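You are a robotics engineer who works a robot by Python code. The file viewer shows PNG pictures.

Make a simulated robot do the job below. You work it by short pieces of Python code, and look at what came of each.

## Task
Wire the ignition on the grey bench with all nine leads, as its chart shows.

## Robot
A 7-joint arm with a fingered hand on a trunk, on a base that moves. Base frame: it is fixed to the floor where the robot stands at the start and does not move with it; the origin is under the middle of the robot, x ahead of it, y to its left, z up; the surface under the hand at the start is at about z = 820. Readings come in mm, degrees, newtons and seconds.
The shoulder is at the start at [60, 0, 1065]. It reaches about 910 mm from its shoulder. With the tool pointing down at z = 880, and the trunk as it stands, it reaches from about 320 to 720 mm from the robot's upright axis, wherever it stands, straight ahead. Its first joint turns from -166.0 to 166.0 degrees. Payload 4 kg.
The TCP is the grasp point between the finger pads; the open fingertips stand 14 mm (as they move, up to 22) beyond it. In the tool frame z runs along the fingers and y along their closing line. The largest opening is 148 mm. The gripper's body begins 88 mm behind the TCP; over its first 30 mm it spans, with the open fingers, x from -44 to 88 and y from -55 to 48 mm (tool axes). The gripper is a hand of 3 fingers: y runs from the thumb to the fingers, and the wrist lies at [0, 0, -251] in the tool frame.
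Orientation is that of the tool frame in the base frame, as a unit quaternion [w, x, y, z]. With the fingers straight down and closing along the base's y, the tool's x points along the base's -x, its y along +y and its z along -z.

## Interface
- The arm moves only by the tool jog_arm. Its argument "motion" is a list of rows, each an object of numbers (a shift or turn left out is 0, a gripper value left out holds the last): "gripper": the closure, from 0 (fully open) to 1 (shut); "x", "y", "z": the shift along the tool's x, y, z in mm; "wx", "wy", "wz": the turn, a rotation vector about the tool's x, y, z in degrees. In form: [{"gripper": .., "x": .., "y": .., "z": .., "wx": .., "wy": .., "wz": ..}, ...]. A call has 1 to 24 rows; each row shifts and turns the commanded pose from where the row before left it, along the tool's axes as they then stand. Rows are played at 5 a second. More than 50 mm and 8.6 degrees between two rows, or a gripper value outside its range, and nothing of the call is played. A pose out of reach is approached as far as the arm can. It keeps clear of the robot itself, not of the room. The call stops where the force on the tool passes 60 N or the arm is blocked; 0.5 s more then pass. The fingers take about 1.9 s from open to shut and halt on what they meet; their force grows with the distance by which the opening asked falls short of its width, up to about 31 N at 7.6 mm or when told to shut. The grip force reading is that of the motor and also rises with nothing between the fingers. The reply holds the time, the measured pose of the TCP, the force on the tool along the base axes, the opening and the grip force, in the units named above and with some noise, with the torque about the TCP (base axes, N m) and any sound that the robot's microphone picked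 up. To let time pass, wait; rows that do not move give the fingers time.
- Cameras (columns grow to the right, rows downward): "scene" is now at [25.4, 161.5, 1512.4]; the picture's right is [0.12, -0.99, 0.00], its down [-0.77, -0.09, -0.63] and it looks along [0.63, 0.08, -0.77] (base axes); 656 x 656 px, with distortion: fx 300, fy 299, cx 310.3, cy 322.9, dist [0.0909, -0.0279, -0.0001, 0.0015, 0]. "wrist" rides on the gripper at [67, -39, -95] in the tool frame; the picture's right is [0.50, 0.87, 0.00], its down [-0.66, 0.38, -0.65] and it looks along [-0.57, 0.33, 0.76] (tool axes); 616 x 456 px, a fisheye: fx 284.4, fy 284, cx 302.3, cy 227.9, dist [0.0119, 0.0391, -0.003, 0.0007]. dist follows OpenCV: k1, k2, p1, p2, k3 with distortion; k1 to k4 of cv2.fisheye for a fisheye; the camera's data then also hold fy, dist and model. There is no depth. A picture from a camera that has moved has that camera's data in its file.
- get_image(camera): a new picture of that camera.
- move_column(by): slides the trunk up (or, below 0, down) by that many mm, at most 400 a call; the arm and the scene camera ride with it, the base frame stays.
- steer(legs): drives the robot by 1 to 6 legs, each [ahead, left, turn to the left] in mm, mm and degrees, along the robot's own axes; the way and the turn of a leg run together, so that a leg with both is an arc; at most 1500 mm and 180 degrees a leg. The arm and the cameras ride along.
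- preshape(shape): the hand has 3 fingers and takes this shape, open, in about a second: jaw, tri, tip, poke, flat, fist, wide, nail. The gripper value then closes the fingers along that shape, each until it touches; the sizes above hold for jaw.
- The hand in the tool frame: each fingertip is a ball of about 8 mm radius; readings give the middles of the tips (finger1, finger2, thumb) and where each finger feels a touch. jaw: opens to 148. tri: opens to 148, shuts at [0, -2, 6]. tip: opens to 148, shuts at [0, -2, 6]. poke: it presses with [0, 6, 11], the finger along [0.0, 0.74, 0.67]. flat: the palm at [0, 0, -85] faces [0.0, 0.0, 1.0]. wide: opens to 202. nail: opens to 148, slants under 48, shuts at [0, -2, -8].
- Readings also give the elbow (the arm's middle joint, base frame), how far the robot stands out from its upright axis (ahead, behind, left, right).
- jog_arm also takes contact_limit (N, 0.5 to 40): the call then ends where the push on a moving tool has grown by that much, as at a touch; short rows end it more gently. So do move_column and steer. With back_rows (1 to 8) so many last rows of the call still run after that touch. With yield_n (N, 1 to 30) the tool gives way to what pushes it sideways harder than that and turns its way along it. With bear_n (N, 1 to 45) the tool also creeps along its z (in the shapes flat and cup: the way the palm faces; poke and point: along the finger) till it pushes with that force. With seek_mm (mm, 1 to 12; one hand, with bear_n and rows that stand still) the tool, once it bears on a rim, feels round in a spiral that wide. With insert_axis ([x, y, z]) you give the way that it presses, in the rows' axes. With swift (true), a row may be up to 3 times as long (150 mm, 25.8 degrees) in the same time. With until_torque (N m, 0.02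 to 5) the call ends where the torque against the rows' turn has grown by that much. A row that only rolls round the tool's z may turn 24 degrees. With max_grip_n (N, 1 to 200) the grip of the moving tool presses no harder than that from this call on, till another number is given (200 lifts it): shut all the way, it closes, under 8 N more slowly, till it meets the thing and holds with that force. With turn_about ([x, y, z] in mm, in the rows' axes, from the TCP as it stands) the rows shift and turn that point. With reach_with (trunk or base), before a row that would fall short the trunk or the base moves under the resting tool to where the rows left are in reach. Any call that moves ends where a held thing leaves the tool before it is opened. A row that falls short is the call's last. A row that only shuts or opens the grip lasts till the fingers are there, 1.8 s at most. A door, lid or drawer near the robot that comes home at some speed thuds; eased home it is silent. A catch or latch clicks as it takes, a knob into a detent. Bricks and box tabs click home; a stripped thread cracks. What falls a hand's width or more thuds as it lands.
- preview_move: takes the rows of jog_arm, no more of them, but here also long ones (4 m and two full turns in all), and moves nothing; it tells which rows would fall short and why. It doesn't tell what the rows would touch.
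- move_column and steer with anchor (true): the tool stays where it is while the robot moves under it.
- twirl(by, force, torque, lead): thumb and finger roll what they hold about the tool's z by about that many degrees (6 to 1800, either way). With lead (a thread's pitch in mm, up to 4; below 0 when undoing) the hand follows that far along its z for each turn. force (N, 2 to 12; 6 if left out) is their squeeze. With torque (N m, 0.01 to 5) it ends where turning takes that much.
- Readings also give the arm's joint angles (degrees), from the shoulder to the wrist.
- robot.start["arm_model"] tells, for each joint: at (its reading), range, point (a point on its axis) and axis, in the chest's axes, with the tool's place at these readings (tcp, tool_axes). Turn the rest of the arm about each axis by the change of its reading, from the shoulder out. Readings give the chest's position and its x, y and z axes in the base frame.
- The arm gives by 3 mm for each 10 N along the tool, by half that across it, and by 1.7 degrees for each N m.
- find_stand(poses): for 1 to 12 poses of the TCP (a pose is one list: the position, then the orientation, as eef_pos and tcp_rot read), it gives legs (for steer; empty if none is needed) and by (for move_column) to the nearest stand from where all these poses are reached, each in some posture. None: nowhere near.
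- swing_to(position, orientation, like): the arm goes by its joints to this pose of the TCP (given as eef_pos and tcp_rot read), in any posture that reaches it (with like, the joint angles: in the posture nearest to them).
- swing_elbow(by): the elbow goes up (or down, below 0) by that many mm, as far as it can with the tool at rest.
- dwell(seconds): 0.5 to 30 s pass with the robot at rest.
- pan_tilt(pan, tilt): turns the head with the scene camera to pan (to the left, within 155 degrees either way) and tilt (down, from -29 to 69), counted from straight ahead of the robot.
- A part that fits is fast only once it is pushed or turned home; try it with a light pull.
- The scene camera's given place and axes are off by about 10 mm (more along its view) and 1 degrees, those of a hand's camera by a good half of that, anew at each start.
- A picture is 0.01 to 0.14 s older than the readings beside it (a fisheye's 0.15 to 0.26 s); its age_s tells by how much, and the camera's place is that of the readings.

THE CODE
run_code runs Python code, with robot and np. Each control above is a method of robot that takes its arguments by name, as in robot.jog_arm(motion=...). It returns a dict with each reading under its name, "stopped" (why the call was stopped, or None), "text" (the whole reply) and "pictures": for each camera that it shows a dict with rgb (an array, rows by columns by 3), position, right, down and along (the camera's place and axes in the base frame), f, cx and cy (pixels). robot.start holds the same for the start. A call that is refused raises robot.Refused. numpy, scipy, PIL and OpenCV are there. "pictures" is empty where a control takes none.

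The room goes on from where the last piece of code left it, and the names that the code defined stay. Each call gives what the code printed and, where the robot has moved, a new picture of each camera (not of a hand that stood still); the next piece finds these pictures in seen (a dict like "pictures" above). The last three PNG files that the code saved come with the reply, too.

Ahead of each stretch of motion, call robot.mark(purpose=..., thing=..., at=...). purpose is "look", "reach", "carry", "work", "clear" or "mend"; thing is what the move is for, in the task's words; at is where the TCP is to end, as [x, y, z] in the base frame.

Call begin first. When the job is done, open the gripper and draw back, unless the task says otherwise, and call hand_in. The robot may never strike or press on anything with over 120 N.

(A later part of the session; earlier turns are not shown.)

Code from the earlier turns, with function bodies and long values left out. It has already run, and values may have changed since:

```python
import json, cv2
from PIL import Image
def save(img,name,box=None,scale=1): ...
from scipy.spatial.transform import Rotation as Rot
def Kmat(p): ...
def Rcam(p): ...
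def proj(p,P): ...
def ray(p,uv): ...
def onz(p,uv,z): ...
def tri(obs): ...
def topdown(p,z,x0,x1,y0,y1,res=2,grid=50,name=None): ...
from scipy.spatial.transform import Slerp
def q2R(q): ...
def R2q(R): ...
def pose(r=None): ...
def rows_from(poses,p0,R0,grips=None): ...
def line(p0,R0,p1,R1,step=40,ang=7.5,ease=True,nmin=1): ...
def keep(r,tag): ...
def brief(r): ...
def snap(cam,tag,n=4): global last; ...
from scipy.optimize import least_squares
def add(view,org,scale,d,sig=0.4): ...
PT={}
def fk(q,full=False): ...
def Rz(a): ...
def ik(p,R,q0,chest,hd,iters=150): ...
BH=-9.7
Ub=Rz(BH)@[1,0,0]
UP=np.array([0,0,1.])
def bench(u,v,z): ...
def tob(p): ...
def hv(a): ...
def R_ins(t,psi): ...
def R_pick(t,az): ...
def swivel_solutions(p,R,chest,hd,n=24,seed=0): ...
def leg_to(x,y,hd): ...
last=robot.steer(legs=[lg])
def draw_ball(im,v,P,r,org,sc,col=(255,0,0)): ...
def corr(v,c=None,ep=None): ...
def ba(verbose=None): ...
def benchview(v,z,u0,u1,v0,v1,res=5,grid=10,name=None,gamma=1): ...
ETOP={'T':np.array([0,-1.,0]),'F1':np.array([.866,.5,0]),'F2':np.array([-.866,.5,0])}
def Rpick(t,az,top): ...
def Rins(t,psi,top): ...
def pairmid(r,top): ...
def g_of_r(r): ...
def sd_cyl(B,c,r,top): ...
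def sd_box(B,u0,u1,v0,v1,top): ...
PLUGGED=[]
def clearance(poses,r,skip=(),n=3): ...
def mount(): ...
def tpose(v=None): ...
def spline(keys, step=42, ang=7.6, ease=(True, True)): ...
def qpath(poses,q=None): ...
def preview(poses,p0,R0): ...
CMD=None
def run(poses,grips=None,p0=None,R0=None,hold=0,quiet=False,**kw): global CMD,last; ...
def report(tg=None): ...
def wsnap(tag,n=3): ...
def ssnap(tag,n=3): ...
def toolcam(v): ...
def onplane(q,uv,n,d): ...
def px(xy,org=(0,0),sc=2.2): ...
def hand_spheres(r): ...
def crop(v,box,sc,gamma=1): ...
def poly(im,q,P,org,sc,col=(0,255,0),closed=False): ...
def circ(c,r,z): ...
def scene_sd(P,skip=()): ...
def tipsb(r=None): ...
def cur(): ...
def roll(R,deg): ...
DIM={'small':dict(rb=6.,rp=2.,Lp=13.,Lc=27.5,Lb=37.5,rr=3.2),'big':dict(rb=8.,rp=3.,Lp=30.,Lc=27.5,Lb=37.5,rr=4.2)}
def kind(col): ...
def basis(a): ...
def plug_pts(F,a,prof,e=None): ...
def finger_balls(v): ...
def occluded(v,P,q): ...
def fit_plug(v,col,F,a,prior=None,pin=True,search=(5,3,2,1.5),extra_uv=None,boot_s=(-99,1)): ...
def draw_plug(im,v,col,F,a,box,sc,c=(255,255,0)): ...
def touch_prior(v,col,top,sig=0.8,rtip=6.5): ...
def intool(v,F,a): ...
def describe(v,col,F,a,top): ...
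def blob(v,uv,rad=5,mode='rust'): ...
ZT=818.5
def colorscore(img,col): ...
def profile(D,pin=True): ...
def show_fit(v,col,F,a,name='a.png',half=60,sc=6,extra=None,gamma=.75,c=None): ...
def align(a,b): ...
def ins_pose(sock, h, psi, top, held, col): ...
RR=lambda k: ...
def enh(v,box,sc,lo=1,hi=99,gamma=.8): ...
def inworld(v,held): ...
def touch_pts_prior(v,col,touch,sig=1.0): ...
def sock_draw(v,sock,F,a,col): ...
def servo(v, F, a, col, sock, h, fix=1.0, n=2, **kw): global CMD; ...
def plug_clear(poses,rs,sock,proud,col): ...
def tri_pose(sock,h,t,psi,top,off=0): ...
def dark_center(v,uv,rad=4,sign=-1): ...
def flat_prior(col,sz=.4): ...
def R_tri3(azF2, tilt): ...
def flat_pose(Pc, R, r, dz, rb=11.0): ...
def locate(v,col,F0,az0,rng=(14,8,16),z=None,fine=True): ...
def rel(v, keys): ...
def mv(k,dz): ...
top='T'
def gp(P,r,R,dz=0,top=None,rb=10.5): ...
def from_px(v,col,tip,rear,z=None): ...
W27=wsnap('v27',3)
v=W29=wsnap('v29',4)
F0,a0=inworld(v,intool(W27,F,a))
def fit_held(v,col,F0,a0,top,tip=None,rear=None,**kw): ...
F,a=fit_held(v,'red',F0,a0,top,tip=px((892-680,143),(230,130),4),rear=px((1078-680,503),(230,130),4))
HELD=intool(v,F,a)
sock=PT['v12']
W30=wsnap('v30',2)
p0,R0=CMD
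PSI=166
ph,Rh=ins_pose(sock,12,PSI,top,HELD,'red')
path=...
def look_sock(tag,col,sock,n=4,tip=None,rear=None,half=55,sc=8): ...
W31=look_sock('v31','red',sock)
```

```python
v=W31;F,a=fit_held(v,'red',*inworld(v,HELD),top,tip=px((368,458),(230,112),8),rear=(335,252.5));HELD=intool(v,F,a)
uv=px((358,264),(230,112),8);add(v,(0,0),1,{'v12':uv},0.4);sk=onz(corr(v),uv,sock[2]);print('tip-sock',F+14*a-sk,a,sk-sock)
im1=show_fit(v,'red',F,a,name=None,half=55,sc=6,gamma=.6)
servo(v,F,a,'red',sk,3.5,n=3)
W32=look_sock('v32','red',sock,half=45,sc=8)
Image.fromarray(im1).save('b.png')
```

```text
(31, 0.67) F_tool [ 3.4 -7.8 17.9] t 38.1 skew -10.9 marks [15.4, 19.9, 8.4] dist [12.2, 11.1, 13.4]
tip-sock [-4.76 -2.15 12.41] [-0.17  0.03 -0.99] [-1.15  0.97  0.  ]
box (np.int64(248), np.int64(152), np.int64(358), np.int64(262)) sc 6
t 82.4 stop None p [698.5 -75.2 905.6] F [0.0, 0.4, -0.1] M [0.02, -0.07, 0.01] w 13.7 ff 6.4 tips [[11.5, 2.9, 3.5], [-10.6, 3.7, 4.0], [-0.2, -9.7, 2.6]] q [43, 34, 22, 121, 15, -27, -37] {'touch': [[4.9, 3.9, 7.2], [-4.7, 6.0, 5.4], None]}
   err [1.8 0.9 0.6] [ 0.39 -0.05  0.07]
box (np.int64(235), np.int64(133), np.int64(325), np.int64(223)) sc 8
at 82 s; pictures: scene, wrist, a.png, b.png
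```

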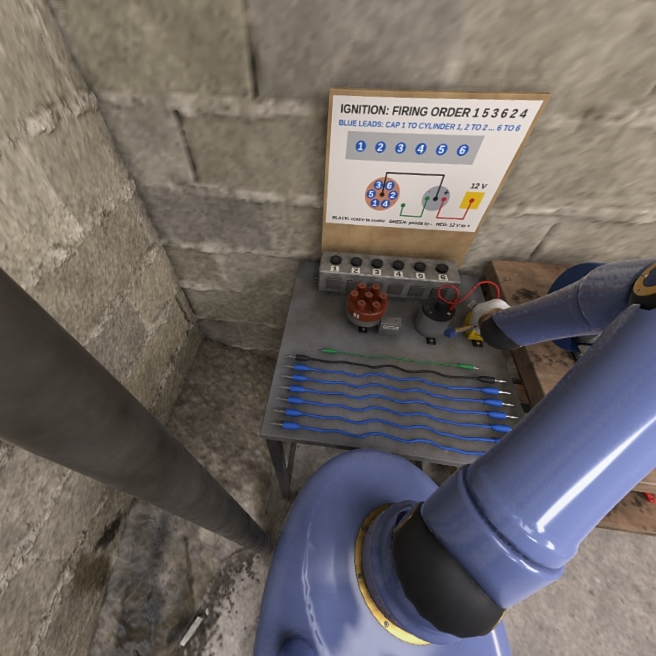

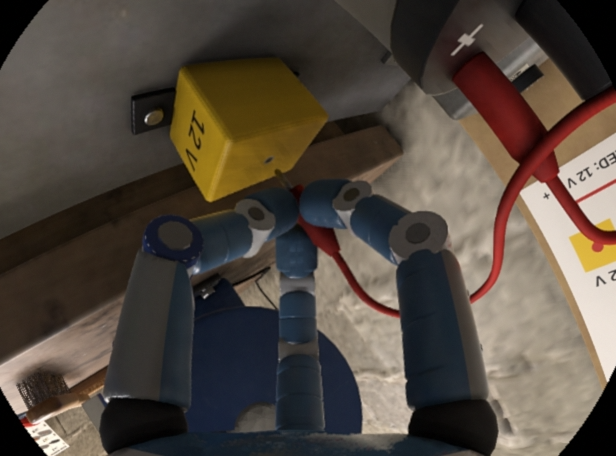

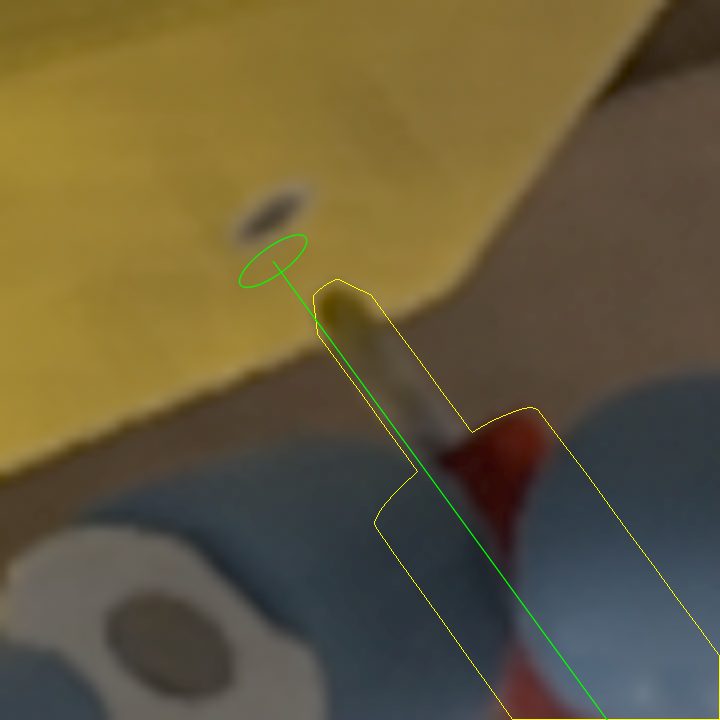

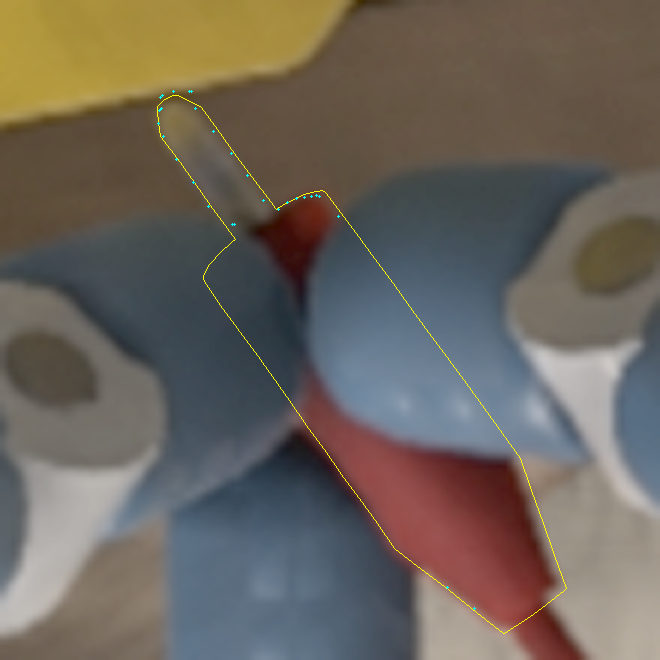

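```python
v=W32;F,a=inworld(v,HELD);p0,R0=cur();tip=p0+R0@(HELD[0]+14*HELD[1]);print('tip-sock by readings',F+14*a-sock,tip-sock,clearance([(p0-[0,0,16],R0)],12))
vd=F-corr(v)['position'];vd[2]=0;vd/=np.linalg.norm(vd);d=-((tip-sock)@vd)*vd*0.7;print(vd,d)
robot.mark(purpose='work',thing='red lead, 12 V',at=list(p0-[0,0,18]))
pa=p0.copy()
run([(p0+d-[0,0,1.5*(i+1)],R0) for i in range(10)],None,p0,R0,contact_limit=2.0);print(cur()[0]-pa)
W33=look_sock('v33','red',sock,half=45,sc=8)
```

```text
tip-sock by readings [0.65 2.08 4.16] [-0.13  1.84  4.97] [('v12b', (-0.4, 0, 0)), ('plplus', (19.2, 0, 12)), ('coilb', (20.5, 0, 12))]
[ 0.5  -0.87  0.  ] [ 0.58 -1.01  0.  ]
t 84.5 stop stopped in row 8: the force on the tool changed by as much as was asked; the commanded pose now lies on the row's line, as far along as the tool got p [696.9 -76.6 897. ] F [-0.5, -0.9, 0.1] M [0.0, -0.01, 0.0] w 13.3 ff 5.9 tips [[10.6, 4.1, 4.4], [-10.7, 4.8, 4.2], [-0.2, -9.4, 3.3]] q [43, 36, 22, 121, 14, -28, -36] {'touch': [[5.2, 3.7, 7.5], [-5.3, 8.0, 4.8], None], 'stopped in row 8': "the force on the tool changed by as much as was asked; the commanded pose now lies on the row's line, as far along as the tool got"}
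   err [-1.3 -0.1  5.5] [-0.04 -0.13  0.16]
[-0.49 -0.67 -9.65]
box (np.int64(241), np.int64(138), np.int64(331), np.int64(228)) sc 8
at 84 s; pictures: scene, wrist, a.png
```

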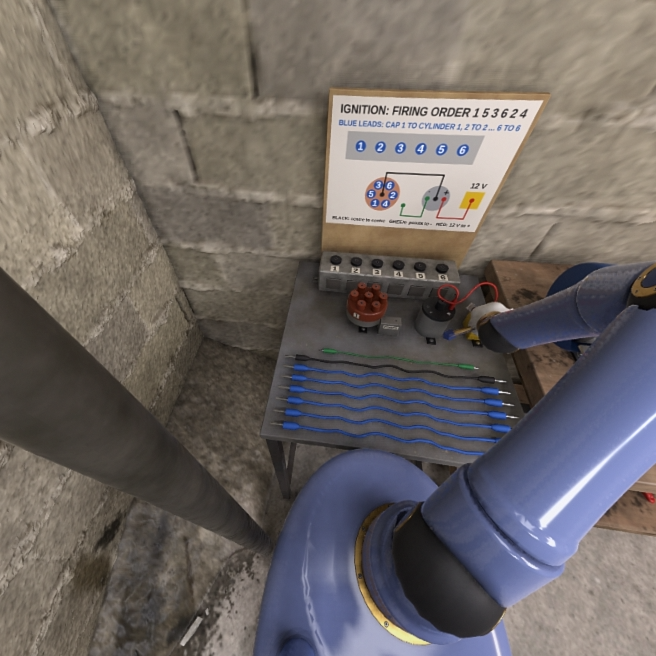

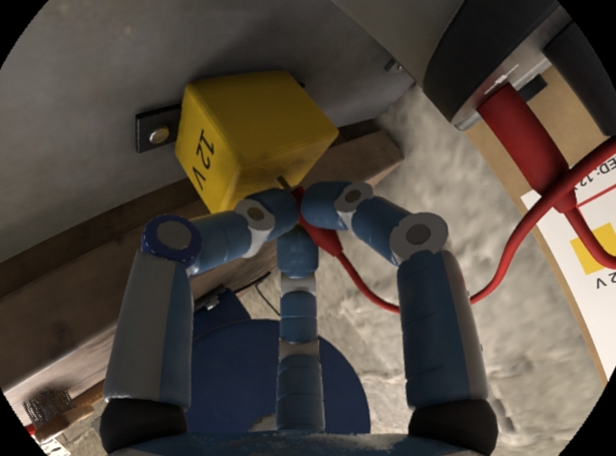

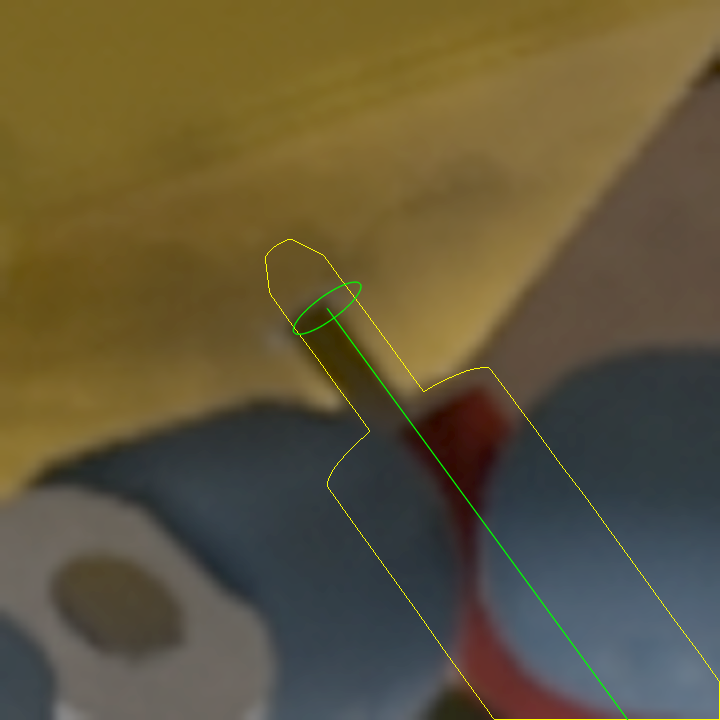

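```python
p0,R0=cur();pa=p0.copy()
run([(p0-[0,0,1.5*(i+1)],R0) for i in range(6)],None,p0,R0,contact_limit=6.0);print(cur()[0]-pa)
W34=look_sock('v34','red',sock,half=45,sc=8)
```

```text
t 86.3 stop stopped in row 6: the force on the tool changed by as much as was asked; the commanded pose now lies on the row's line, as far along as the tool got p [696.4 -74.7 892.2] F [0.0, 0.8, 2.2] M [-0.01, -0.02, 0.01] w 14.2 ff 6.6 tips [[9.9, 5.6, 3.7], [-11.2, 3.7, 3.9], [-0.2, -9.4, 3.3]] q [43, 36, 22, 121, 14, -29, -36] {'touch': [[4.0, 5.5, 6.2], [-5.9, 7.1, 4.5], None], 'stopped in row 6': "the force on the tool changed by as much as was asked; the commanded pose now lies on the row's line, as far along as the tool got"}
   err [-0.8  1.5  4.4] [-0.05 -0.19 -0.12]
[ 0.27  0.57 -4.88]
box (np.int64(244), np.int64(143), np.int64(334), np.int64(233)) sc 8
at 86 s; pictures: scene, wrist, a.png
```

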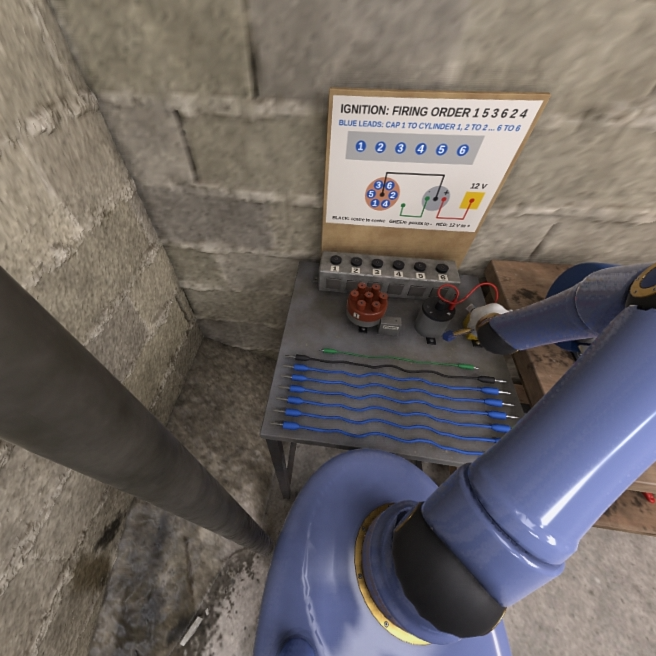

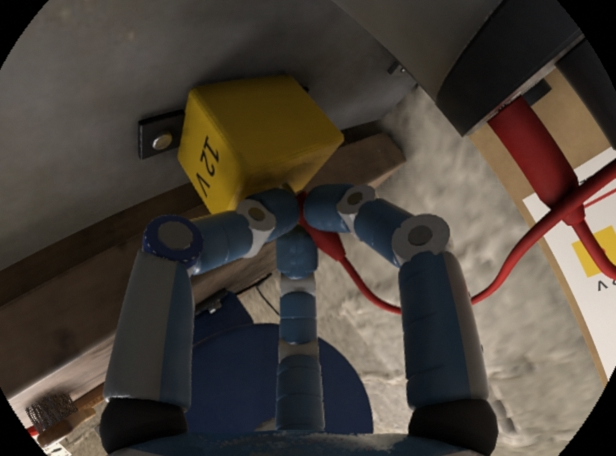

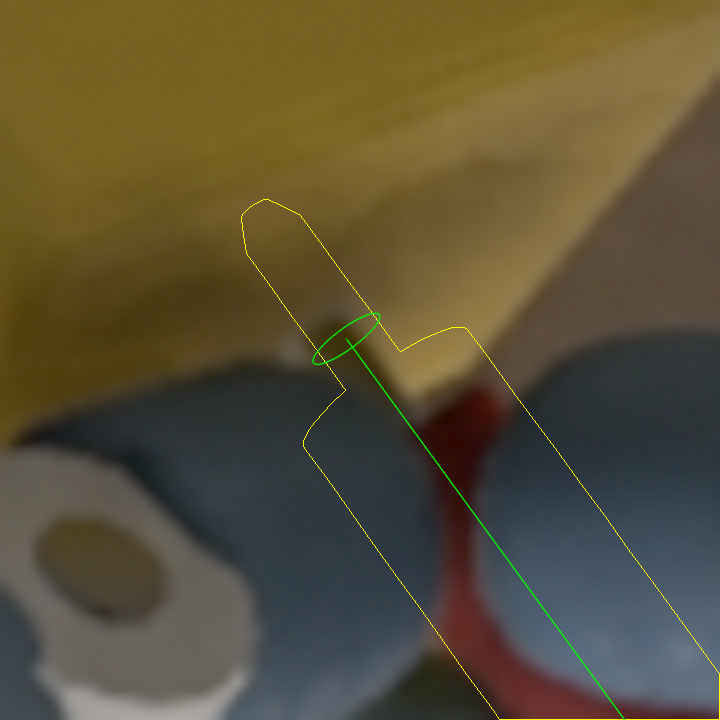

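```python
def grip_pt():
    T=[np.array(t) for t in last['touch'] if t is not None];return np.mean(T,0)
for nm,(p,R) in (('cam',tpose()),('eef',pose())):
    g=p+R@grip_pt();print(nm,(g-sock).round(1),[(p+R@np.array(t)-sock).round(1) for t in last['fingertips']])
print('view dir',vd)
add(W32,(235,133),8,{'v12':(271,215)},0.4);add(W34,(244,143),8,{'v12':(322,330)},0.6);ba(['v12'])
S34=ssnap('v34',3);save(S34['rgb'],'a.png',(420,265,520,365),8)
```

```text
cam [-2.7  2.2 24. ] [array([ 0.4, 12.7, 22.5]), array([-9.7, -5.8, 24.7]), array([-13.4,   6. ,  12.9])]
eef [-0.7  0.5 23.5] [array([ 2.5, 11. , 22. ]), array([-7.6, -7.5, 24.2]), array([-11.4,   4.3,  12.5])]
view dir [ 0.5  -0.87  0.  ]
cal {'wrist': array([ 0.76, -2.49, -3.04, -0.08, -0.22,  0.35]), 'scene': array([10.65,  8.22,  8.65, -0.28,  0.46, -0.47])} sd [0.48 0.62 0.69 0.13 0.1  0.08] rms 0.62 EP {0: array([-2.14,  2.77,  1.23,  0.  , -0.11, -0.  ])}
dv [('v31', [0.2, -0.47, -0.11, 0.03, 0.01, 0.01]), ('v32', [-0.46, 1.47, 0.15, -0.05, -0.02, -0.01]), ('v34', [0.46, -0.31, -0.02, 0.02, 0.02, 0.0])]
v12 [706.6 -81.  868.8] b [ 355.7 -235.1] sd [0.4 0.7 0.8] [1.2, 0.5, 0.5, 0.4, 0.8, 1.4, 3.9, 1.9]
at 86 s; pictures: a.png
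```

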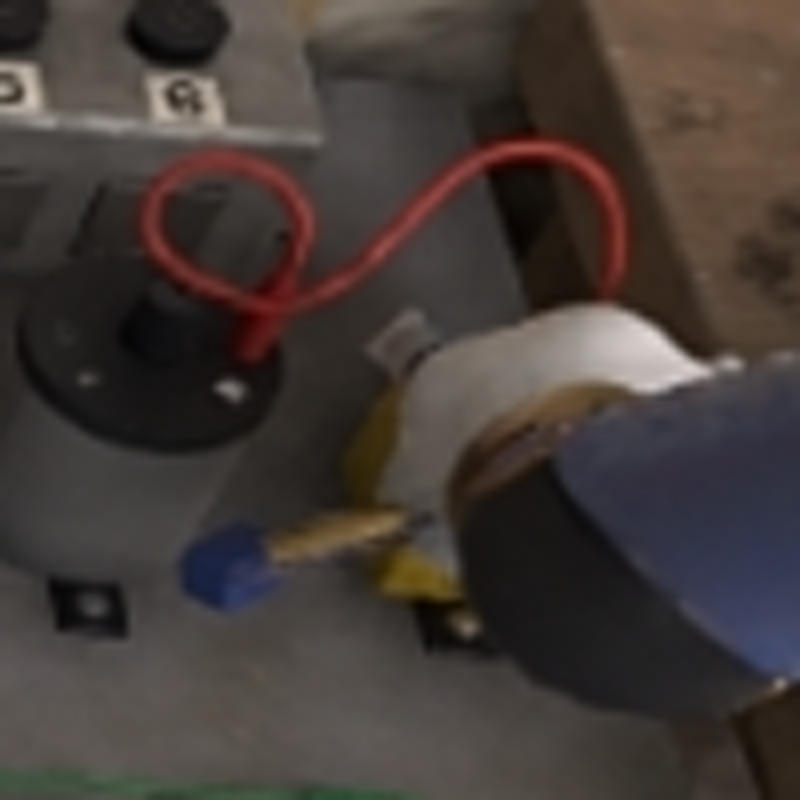

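```python
def pivot_up(sock,t1,psi,top,h=None,shift=0,n=None):
    p0,R0=cur();g=grip_pt();G=p0+R0@g;R1=Rins(t1,BH+psi,top)
    G1=np.r_[G[:2]+0.6*(sock[:2]-G[:2]),G[2] if h is None else sock[2]+h]+shift*hv(BH+psi)
    ps=line(G,R0,G1,R1,step=3,ang=7,ease=True);return [(P-R@g,R) for P,R in ps],p0,R0
sock=PT['v12']
path,p0,R0=pivot_up(sock,76,166,top,shift=-0.5);print(len(path),clearance(path,11),qpath(path)[::2].round())
run(path,None,p0,R0)
W35=wsnap('v35',2)
run([CMD],[1.0],hold=2,max_grip_n=200)
W36=wsnap('v36',2);Image.fromarray(np.hstack([crop(W35,(230,130,400,300),4,.7),crop(W36,(230,130,400,300),4,.7)])).save('a.png')
p,R=cur();print([(p+R@np.array(t)-sock).round(1) for t in last['fingertips']])
```

```text
7 [('v12b', (3.6, 0, 0)), ('plplus', (20.2, 0, 12)), ('coilb', (24.4, 0, 12))] [[ 41.  35.  20. 119.  17. -23. -38.   0.]
 [ 25.  33.   0. 110.  32.   2. -44.   0.]
 [ 11.  37. -20.  97.  31.  27. -36.   0.]
 [ 10.  43. -24.  85.  27.  44. -30.   0.]]
t 88.1 stop None p [700.3 -77.8 896.9] F [-1.3, -0.9, 0.2] M [-0.02, 0.02, -0.02] w 13.9 ff 5.7 tips [[10.1, 4.0, 3.5], [-11.1, 2.6, 3.1], [-0.2, -9.4, 3.3]] q [11, 42, -21, 85, 25, 44, -28] {'touch': [[3.8, 5.9, 5.5], [-5.6, 5.0, 5.7], None]}
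   err [ 0.5 -0.9 -0.5] [-0.12  0.38  0.06]
t 90.1 stop None p [700.7 -77.1 897.8] F [-0.6, -0.4, 3.3] M [-0.07, -0.01, 0.03] w 0.8 ff 30.7 tips [[7.3, 1.5, 5.8], [-9.7, -1.3, 6.2], [-0.3, -2.8, 3.8]] q [11, 42, -21, 85, 25, 43, -28] {'mean force': [-1.68, 0.63, 1.55], 'touch': [[4.5, 3.8, 10.0], [-4.3, -0.4, 10.4], None]}
   err [ 0.9 -0.2  0.4] [-0.27  0.12  0.09]
[array([-0.4,  9.6, 23.5]), array([-9.7, -4.9, 22.5]), array([-7.7,  4.5, 24.4])]
at 90 s; pictures: scene, wrist, a.png
```

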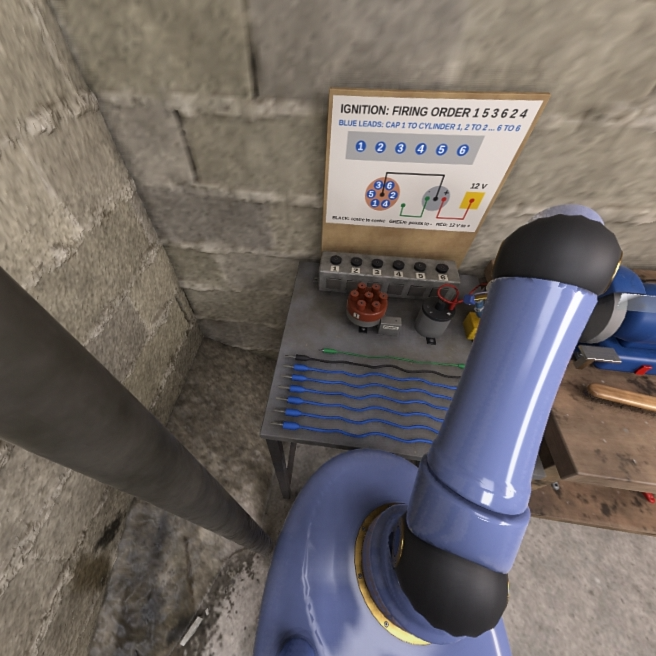

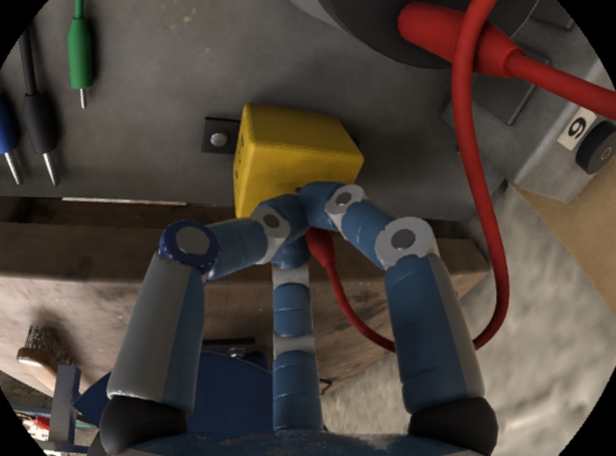

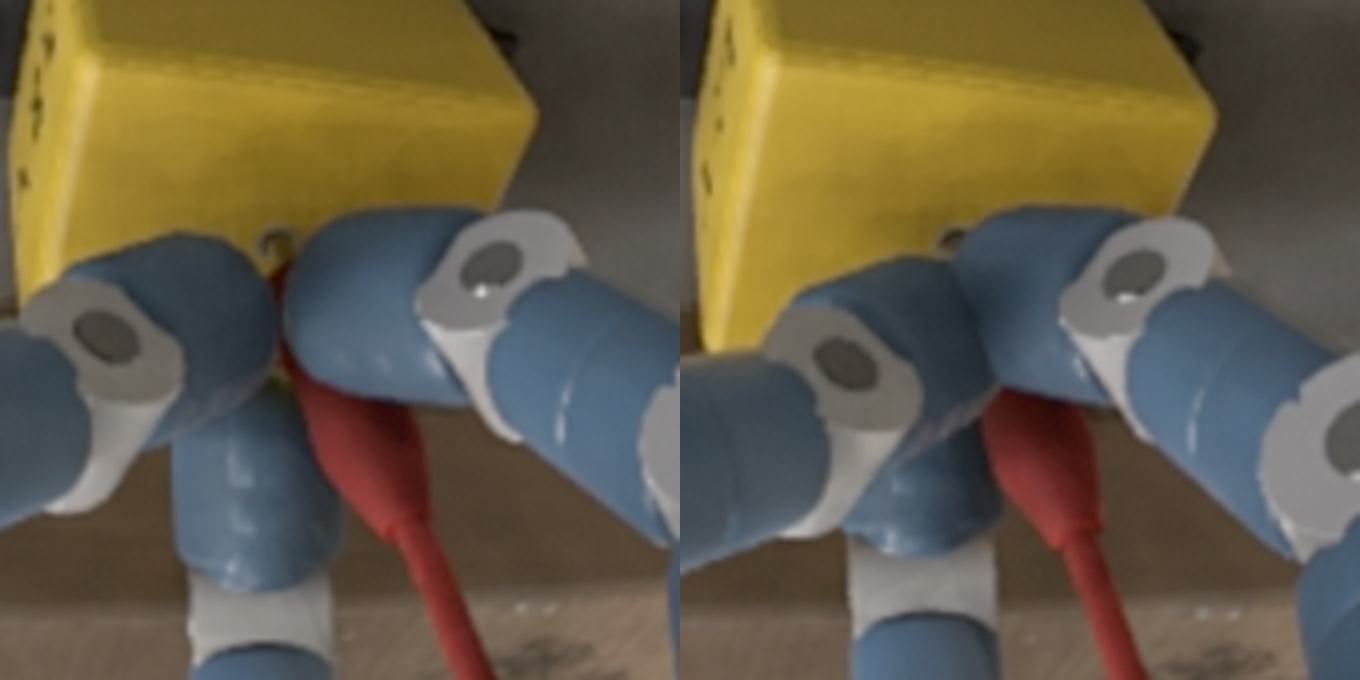

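```python
ims=[]
for v,uv,rear in ((W35,px((279,244),(230,130),4),px((407,528),(230,130),4)),(W36,px((958-680,241),(230,130),4),px((1073-680,533),(230,130),4))):
    q=corr(v);sk=onz(q,uv,sock[2]);print('sk',sk-sock)
    # rear point: on its ray, at the known distance from the hole for several depths
    rr=ray(q,rear)
    for proud in (7,9.7,12):
        L=36.3+proud;b=rr@(sk-q['position']);c=np.sum((sk-q['position'])**2)-L*L;lam=b-np.sqrt(b*b-c);P=q['position']+lam*rr;print('  proud',proud,(P-sk).round(1))
    box=(250,160,370,280);im=crop(v,box,6,.6);draw_plug(im,v,'red',sk+[0,0,9.7],-UP,box,6);ims.append(im)
Image.fromarray(np.hstack(ims)).save('a.png')
```

```text
sk [-1.37  0.35  0.  ]
  proud 7 [ 6.5 -5.8 42.4]
  proud 9.7 [ 4.6 -1.  45.8]
  proud 12 [ 3.2  2.5 48.1]
sk [-0.73  0.69  0.  ]
  proud 7 [ 5.4 -7.8 42.2]
  proud 9.7 [ 3.4 -2.6 45.8]
  proud 12 [ 2.   1.  48.2]
at 90 s; pictures: a.png
```

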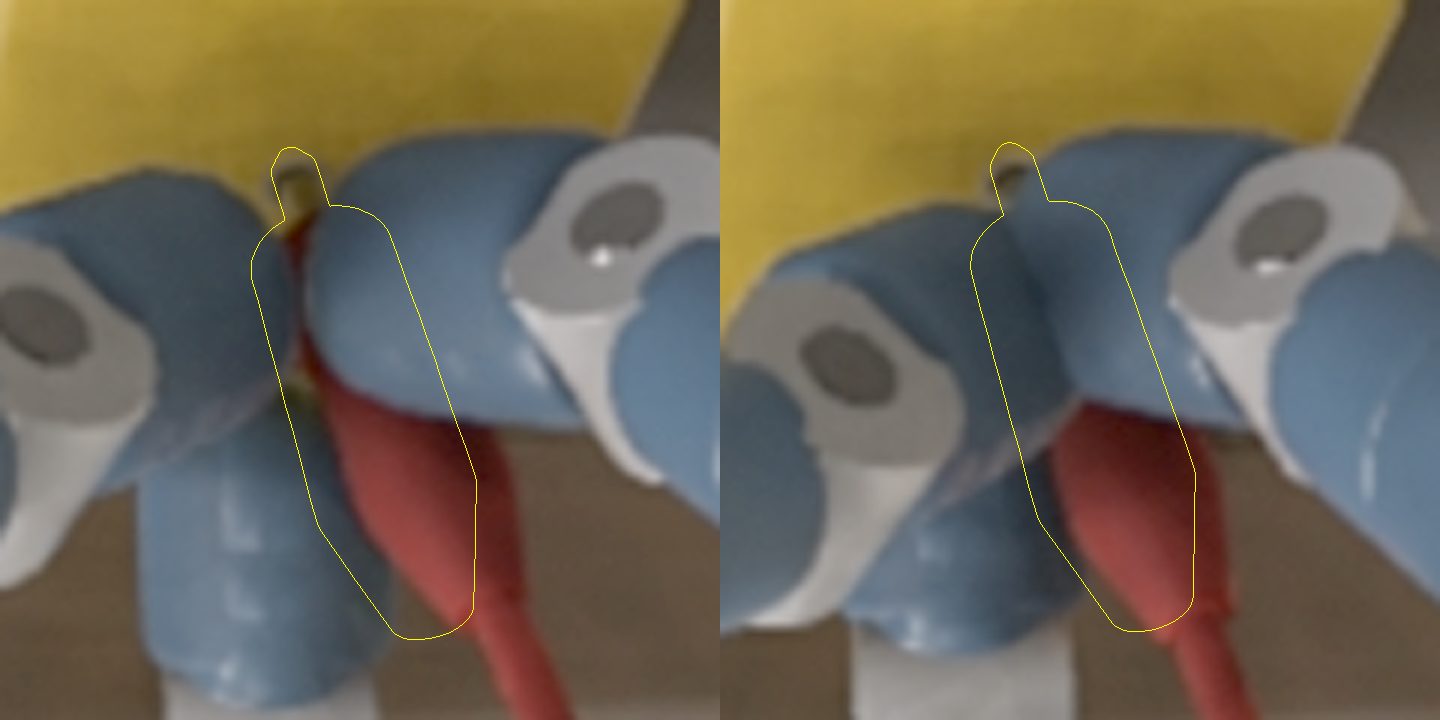

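```python
p0,R0=cur();p1,R1=tri_pose(sock,27,78,166,top);print(p1-p0)
run([(p0,R0),(p0+(p1-p0)*.5,R1),(p1,R1)],[g_of_r(17)]*3,p0,R0)
W37=wsnap('v37',2)
run([CMD],[1.0],hold=2)
W38=wsnap('v38',2);Image.fromarray(np.hstack([crop(W37,(230,130,400,300),4,.7),crop(W38,(230,130,400,300),4,.7)])).save('a.png')
```

```text
[ 4.82 -3.57  4.06]
t 91.7 stop None p [706.1 -81.6 899.5] F [-0.1, 0.2, 0.6] M [-0.03, -0.01, -0.01] w 17.2 ff 0.1 tips [[14.2, 9.2, 5.9], [-13.7, 7.4, 5.7], [0.2, -16.5, 6.2]] q [11, 44, -22, 80, 23, 48, -26] {}
   err [ 0.7 -1.  -2.2] [-0.29  0.32  0.01]
t 93.0 stop None p [704.8 -80.8 900.6] F [-1.8, 1.4, 1.0] M [0.05, 0.07, -0.01] w 4.8 ff 24.6 tips [[8.3, 4.9, 5.3], [-9.7, 6.2, 6.6], [0.5, -10.4, 5.2]] q [11, 44, -22, 81, 24, 48, -26] {'mean force': [-0.46, 0.63, 0.22], 'touch': [[4.7, 4.0, 6.4], [-5.5, 3.5, 6.7], [-0.6, -5.0, 6.8]]}
   err [-0.6 -0.3 -1. ] [-0.23  0.34  0.07]
at 93 s; pictures: scene, wrist, a.png
```

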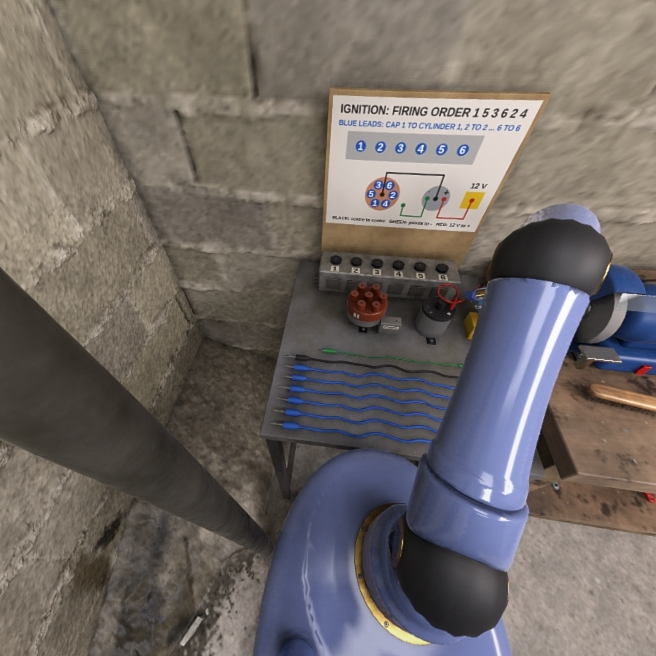

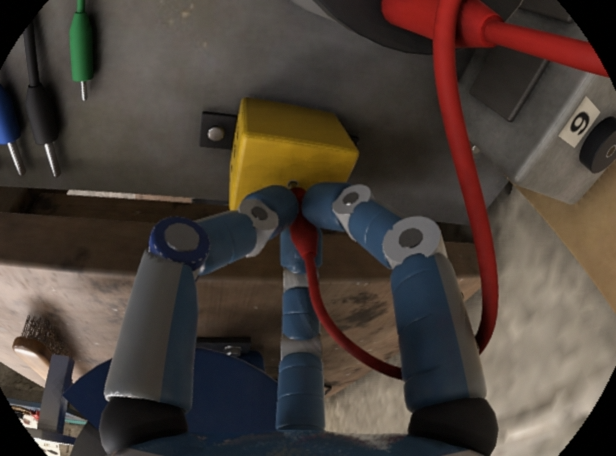

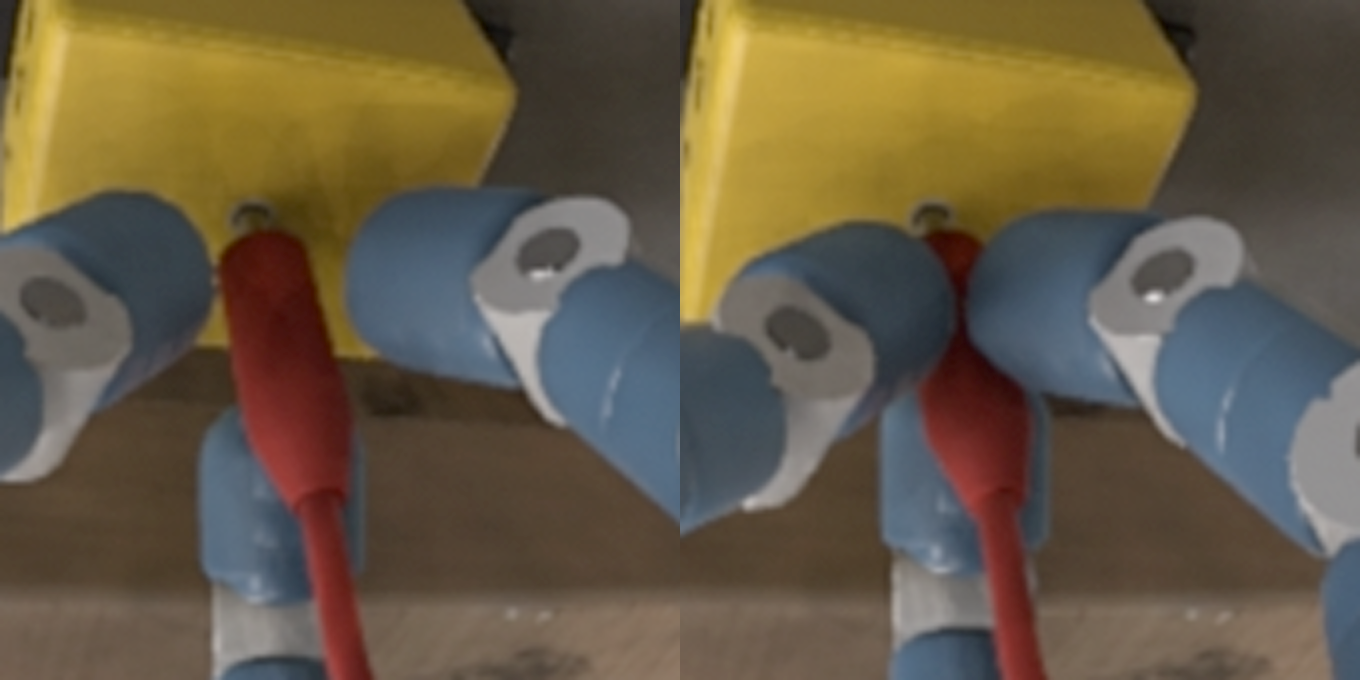

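```python
p0,R0=CMD;print(clearance([(p0-[0,0,11],R0)],11));pa=cur()[0]
run([(p0-[0,0,2*(i+1)],R0) for i in range(10)],contact_limit=22.0);print(cur()[0]-pa)
W39=wsnap('v39',2);v=W39;box=(230,130,400,300);im=crop(v,box,4,.7);draw_plug(im,v,'red',sock,-UP,box,4);Image.fromarray(im).save('a.png')
```

```text
[('v12b', (5.7, 0, 0)), ('plplus', (35.8, 0, 30)), ('grinder', (43.5, 0, 20))]
t 95.9 stop stopped in row 10: the force on the tool changed by as much as was asked; the commanded pose now lies on the row's line, as far along as the tool got p [703.5 -79.6 890. ] F [-2.4, 3.6, 3.3] M [-0.02, 0.04, -0.01] w 5.7 ff 31.1 tips [[8.7, 4.4, 4.8], [-9.7, 6.2, 6.6], [0.1, -8.7, 5.1]] q [12, 44, -21, 81, 24, 46, -27] {'touch': [[4.7, 4.2, 4.8], [-4.8, 3.7, 6.1], [-0.8, -5.0, 6.0]], 'heard': 'snap', 'stopped in row 10': "the force on the tool changed by as much as was asked; the commanded pose now lies on the row's line, as far along as the tool got"}
   err [-1.9  1.   8.3] [-0.16 -0.06  0.14]
[ -1.81   1.17 -10.06]
at 96 s; pictures: scene, wrist, a.png
```

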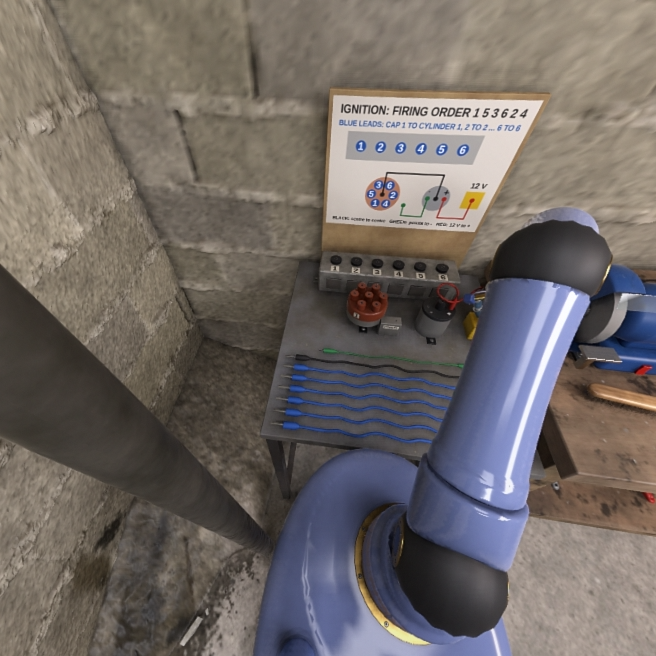

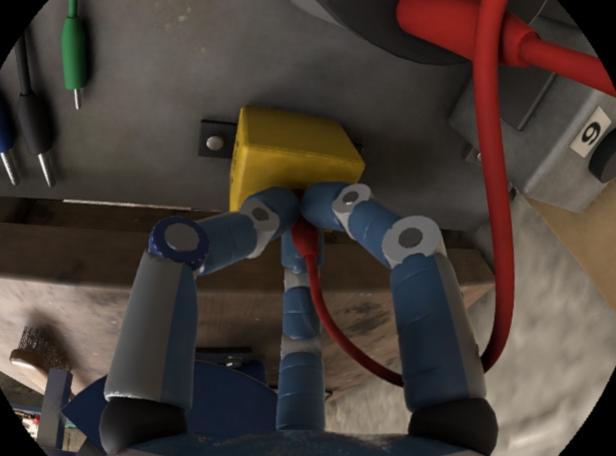

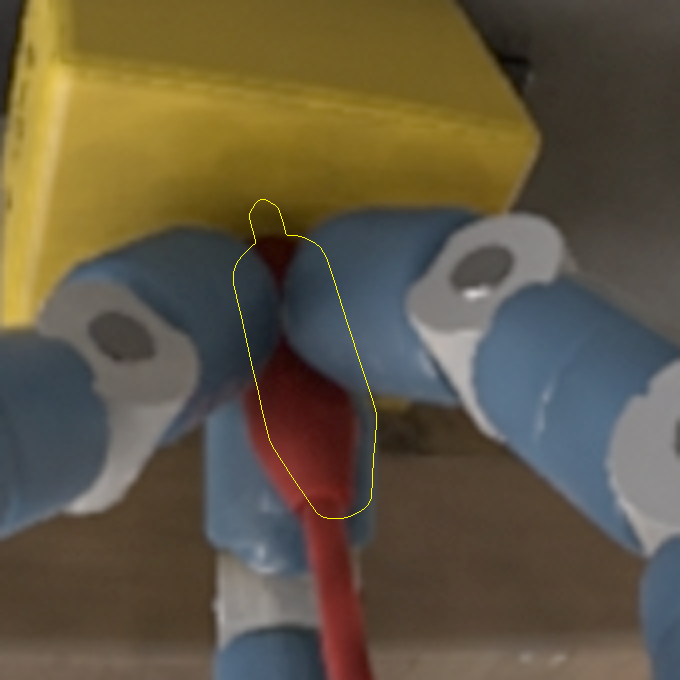

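```python
import re
PLUGGED.append('v12')
def cmd_pose():
    txt=robot.preview_move(motion=[{'x':0.}])['text'];T=np.array(json.loads(re.search(r'\[\[.*\]\]',txt).group(0)))
    R=cur()[1];return (T-np.array(last['fingertips'])@R.T).mean(0),R
print(cmd_pose()[0],tpose()[0],pose()[0])
def release(r=18):
    p0,R0=cmd_pose();run([(p0,R0),(p0,R0)],[g_of_r(r)]*2,p0,R0,quiet=True);return p0,R0
def rot(R0,R1,k): return Slerp([0,1],Rot.from_matrix([R0,R1]))(k).as_matrix()
robot.mark(purpose='clear',thing='red lead, 12 V',at=list(cur()[0]+[0,0,70]))
p0,R0=release(18)
top='F1';Fg=bench(231.5,176.4,ZT+6);azg=89.5;r=19
Rg=Rpick(44,BH+azg,top);pg=gp(Fg-22*hv(BH+azg),r,Rg,0)
path=spline([(p0,R0),(p0+[0,0,30],R0),(p0+[0,0,72]-18*Ub,R0),(bench(235,-215,985),rot(R0,Rg,.12)),(bench(205,0,975),rot(R0,Rg,.6)),(pg+[0,0,60]-8*Ub,rot(R0,Rg,.97)),(pg+[0,0,10],Rg)],step=42,ang=7.5)
print(len(path),clearance(path[2:],r),qpath(path)[::4].round())
robot.mark(purpose='reach',thing='green lead, left plug',at=list(pg))
run(path,[None]*4+[g_of_r(r)]*(len(path)-4));print(cmd_pose()[0]-CMD[0])
W40=wsnap('v40',3);v=W40
F,a,az=locate(v,'green',Fg,azg);show_fit(v,'green',F,a,half=80,sc=4);describe(v,'green',F,a,top)
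```

```text
[704.83 -80.01 889.91] [703.48 -79.57 889.99] [702.5 -78.8 890.2]
17 [('table', (12.5, 14, 0)), ('dist', (29.4, 14, 20)), ('twc1', (33.5, 14, 20))] [[ 11.  43. -22.  80.  23.  49. -26.   0.]
 [ 15.  21. -22. 102.  22.  51. -39.   0.]
 [ 13.  14. -13. 115.  32.  54. -51.   0.]
 [  7.  17.  -2. 122.  48.  52. -62.   0.]
 [  8.  39.   6. 114.  60.  49. -83.   0.]]
t 101.5 stop None p [649.4 327.3 850.6] F [-1.0, 0.0, 0.1] M [0.01, -0.09, 0.01] w 22.3 ff 0.1 tips [[15.3, 10.5, 6.2], [-15.8, 9.3, 5.6], [-0.5, -19.3, 6.0]] q [9, 39, 6, 114, 60, 48, -83] {}
   err [-0.6  0.8  0.6] [ 0.25  0.06 -0.39]
[ 1.65 -0.31  1.15]
locate green score 0.99 (55, 0.33) F [229.7 172.9 824.4] az 87.8 pitch -1.3
box (np.int64(196), np.int64(127), np.int64(356), np.int64(287)) sc 4
F_tool [-5.9 -4.7 29.3] t 45.6 skew -1.3 marks [-1.8, 17.6, 18.8] dist [34.8, 23.4, 20.7]
at 101 s; pictures: scene, wrist, a.png
```

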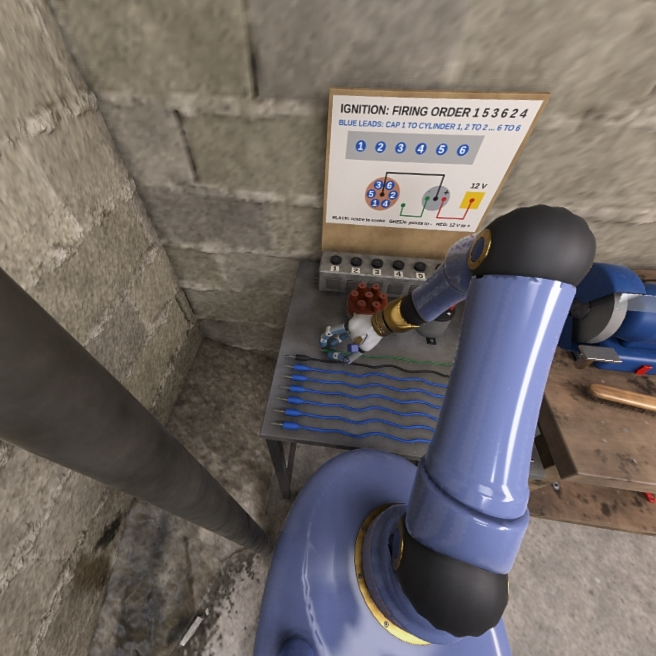

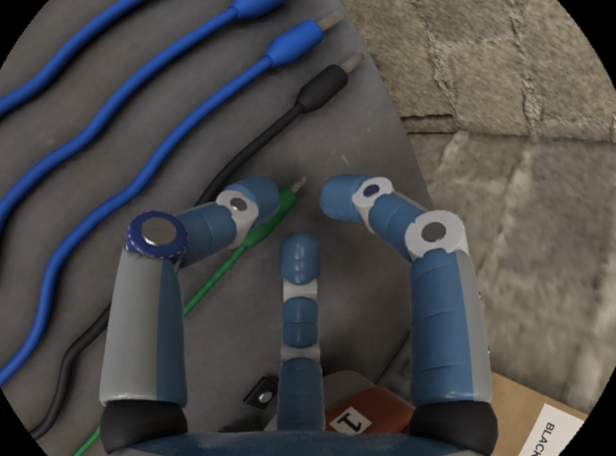

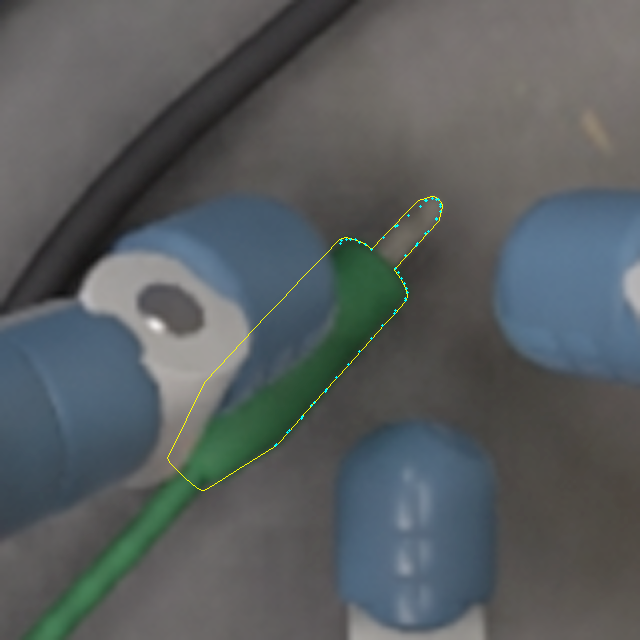

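```python
def pick(v,col,F,az,top,mark=22.5,t=44,r=19,press=None,grip=6,azh=None,lift=15,side=0,roll=0,rmin=None):
    global HELD
    a=hv(BH+az);Rg=Rpick(t,BH+(az if azh is None else azh),top)
    if roll: Rg=Rot.from_rotvec(a*np.radians(roll)).as_matrix()@Rg
    C=F-mark*a+side*np.cross(UP,a);p0,R0=v['tcp'],v['R'];h0=(p0+R0@pairmid(r,top))[2]-ZT-10.5
    run([(gp(C,r,Rg,max(3.5,h0-3),top),Rg),(gp(C,r,Rg,3.5,top),Rg)],None,p0,R0,quiet=True)
    p0,R0=CMD
    run([(p0-[0,0,1.5*(i+1)],R0) for i in range(7)],contact_limit=3.5,quiet=True);print('touch',last['stopped'] is not None,last['force'],last.get('touch'),tipsb())
    small=kind(col)=='small';rend=(13 if small else 15.3) if rmin is None else rmin;press=(5.0 if small else 3.5) if press is None else press
    p0,R0=cur();rs=[r-(r-rend)/2,rend] if r-rend>3.3 else [rend]
    run([(p0-[0,0,press*(i+1)/len(rs)],R0) for i in range(len(rs))],[g_of_r(x) for x in rs],p0,R0,hold=2,max_grip_n=grip,quiet=True);print('shut',last['force'],last['finger_force'],last.get('touch'),tipsb())
    g=np.mean([last['fingertips'][i] for i,k in enumerate(('F1','F2','T')) if k!=top],0)
    p0,R0=CMD;at=R0.T@a;HELD=(g+R0.T@(-UP*3)+mark*at,at)
    robot.mark(purpose='carry',thing=col+' lead',at=list(p0+[0,0,lift]))
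    run([(p0+[0,0,lift*k],R0) for k in (.3,.65,1)])
    w=wsnap('held',3);F,a=fit_held(w,col,*inworld(w,HELD),top,search=(5,4,3,2,1.5));HELD=intool(w,F,a);show_fit(w,col,F,a,half=70,sc=5,gamma=.65);return w
Rtest=Rot.from_rotvec(hv(BH+az)*np.radians(2)).as_matrix()@Rg;print([(Rtest@(ETOP[k]*19))[2].round(2) for k in ('F2','T')])
W41=pick(W40,'green',F,az,top,roll=2 if (Rtest@ETOP['F2'])[2]<(Rtest@ETOP['T'])[2] else -2)
```

```text
[np.float64(-7.18), np.float64(-6.03)]
touch True [-0.2, 0.2, 3.4] [None, [-16.6, 5.1, 15.1], [-4.9, -20.4, 14.9]] [array([233.5, 168.6, 847.3]), array([246.6, 147.9, 828.1]), array([214.9, 148.5, 827.8])]
shut [-2.6, -1.2, 5.7] 6.1 [None, [-8.0, 2.4, 5.0], [-3.7, -10.9, 9.7]] [array([230.5, 158.5, 840.8]), array([240.6, 150.9, 830.8]), array([219.4, 149.8, 829.9])]
t 105.8 stop None p [648.4 321.5 849.2] F [-0.3, 0.3, -0.7] M [0.01, -0.01, -0.01] w 15.0 ff 2.7 tips [[9.8, 6.9, 4.6], [-11.3, 6.0, 5.4], [0.6, -14.3, 5.0]] q [9, 40, 6, 114, 58, 49, -80] {'touch': [None, [-9.1, -1.3, 7.0], [-4.9, -9.3, 6.8]]}
   err [-0.4  1.1 -0.4] [-0.12  0.09 -0.03]
(32, 0.34) F_tool [ 5.6  2.9 28.6] t 45.9 skew -1.8 marks [13.3, 25.4, 26.3] dist [20.8, 13.7, 13.6]
box (np.int64(229), np.int64(128), np.int64(369), np.int64(268)) sc 5
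at 106 s; pictures: scene, wrist, a.png
```

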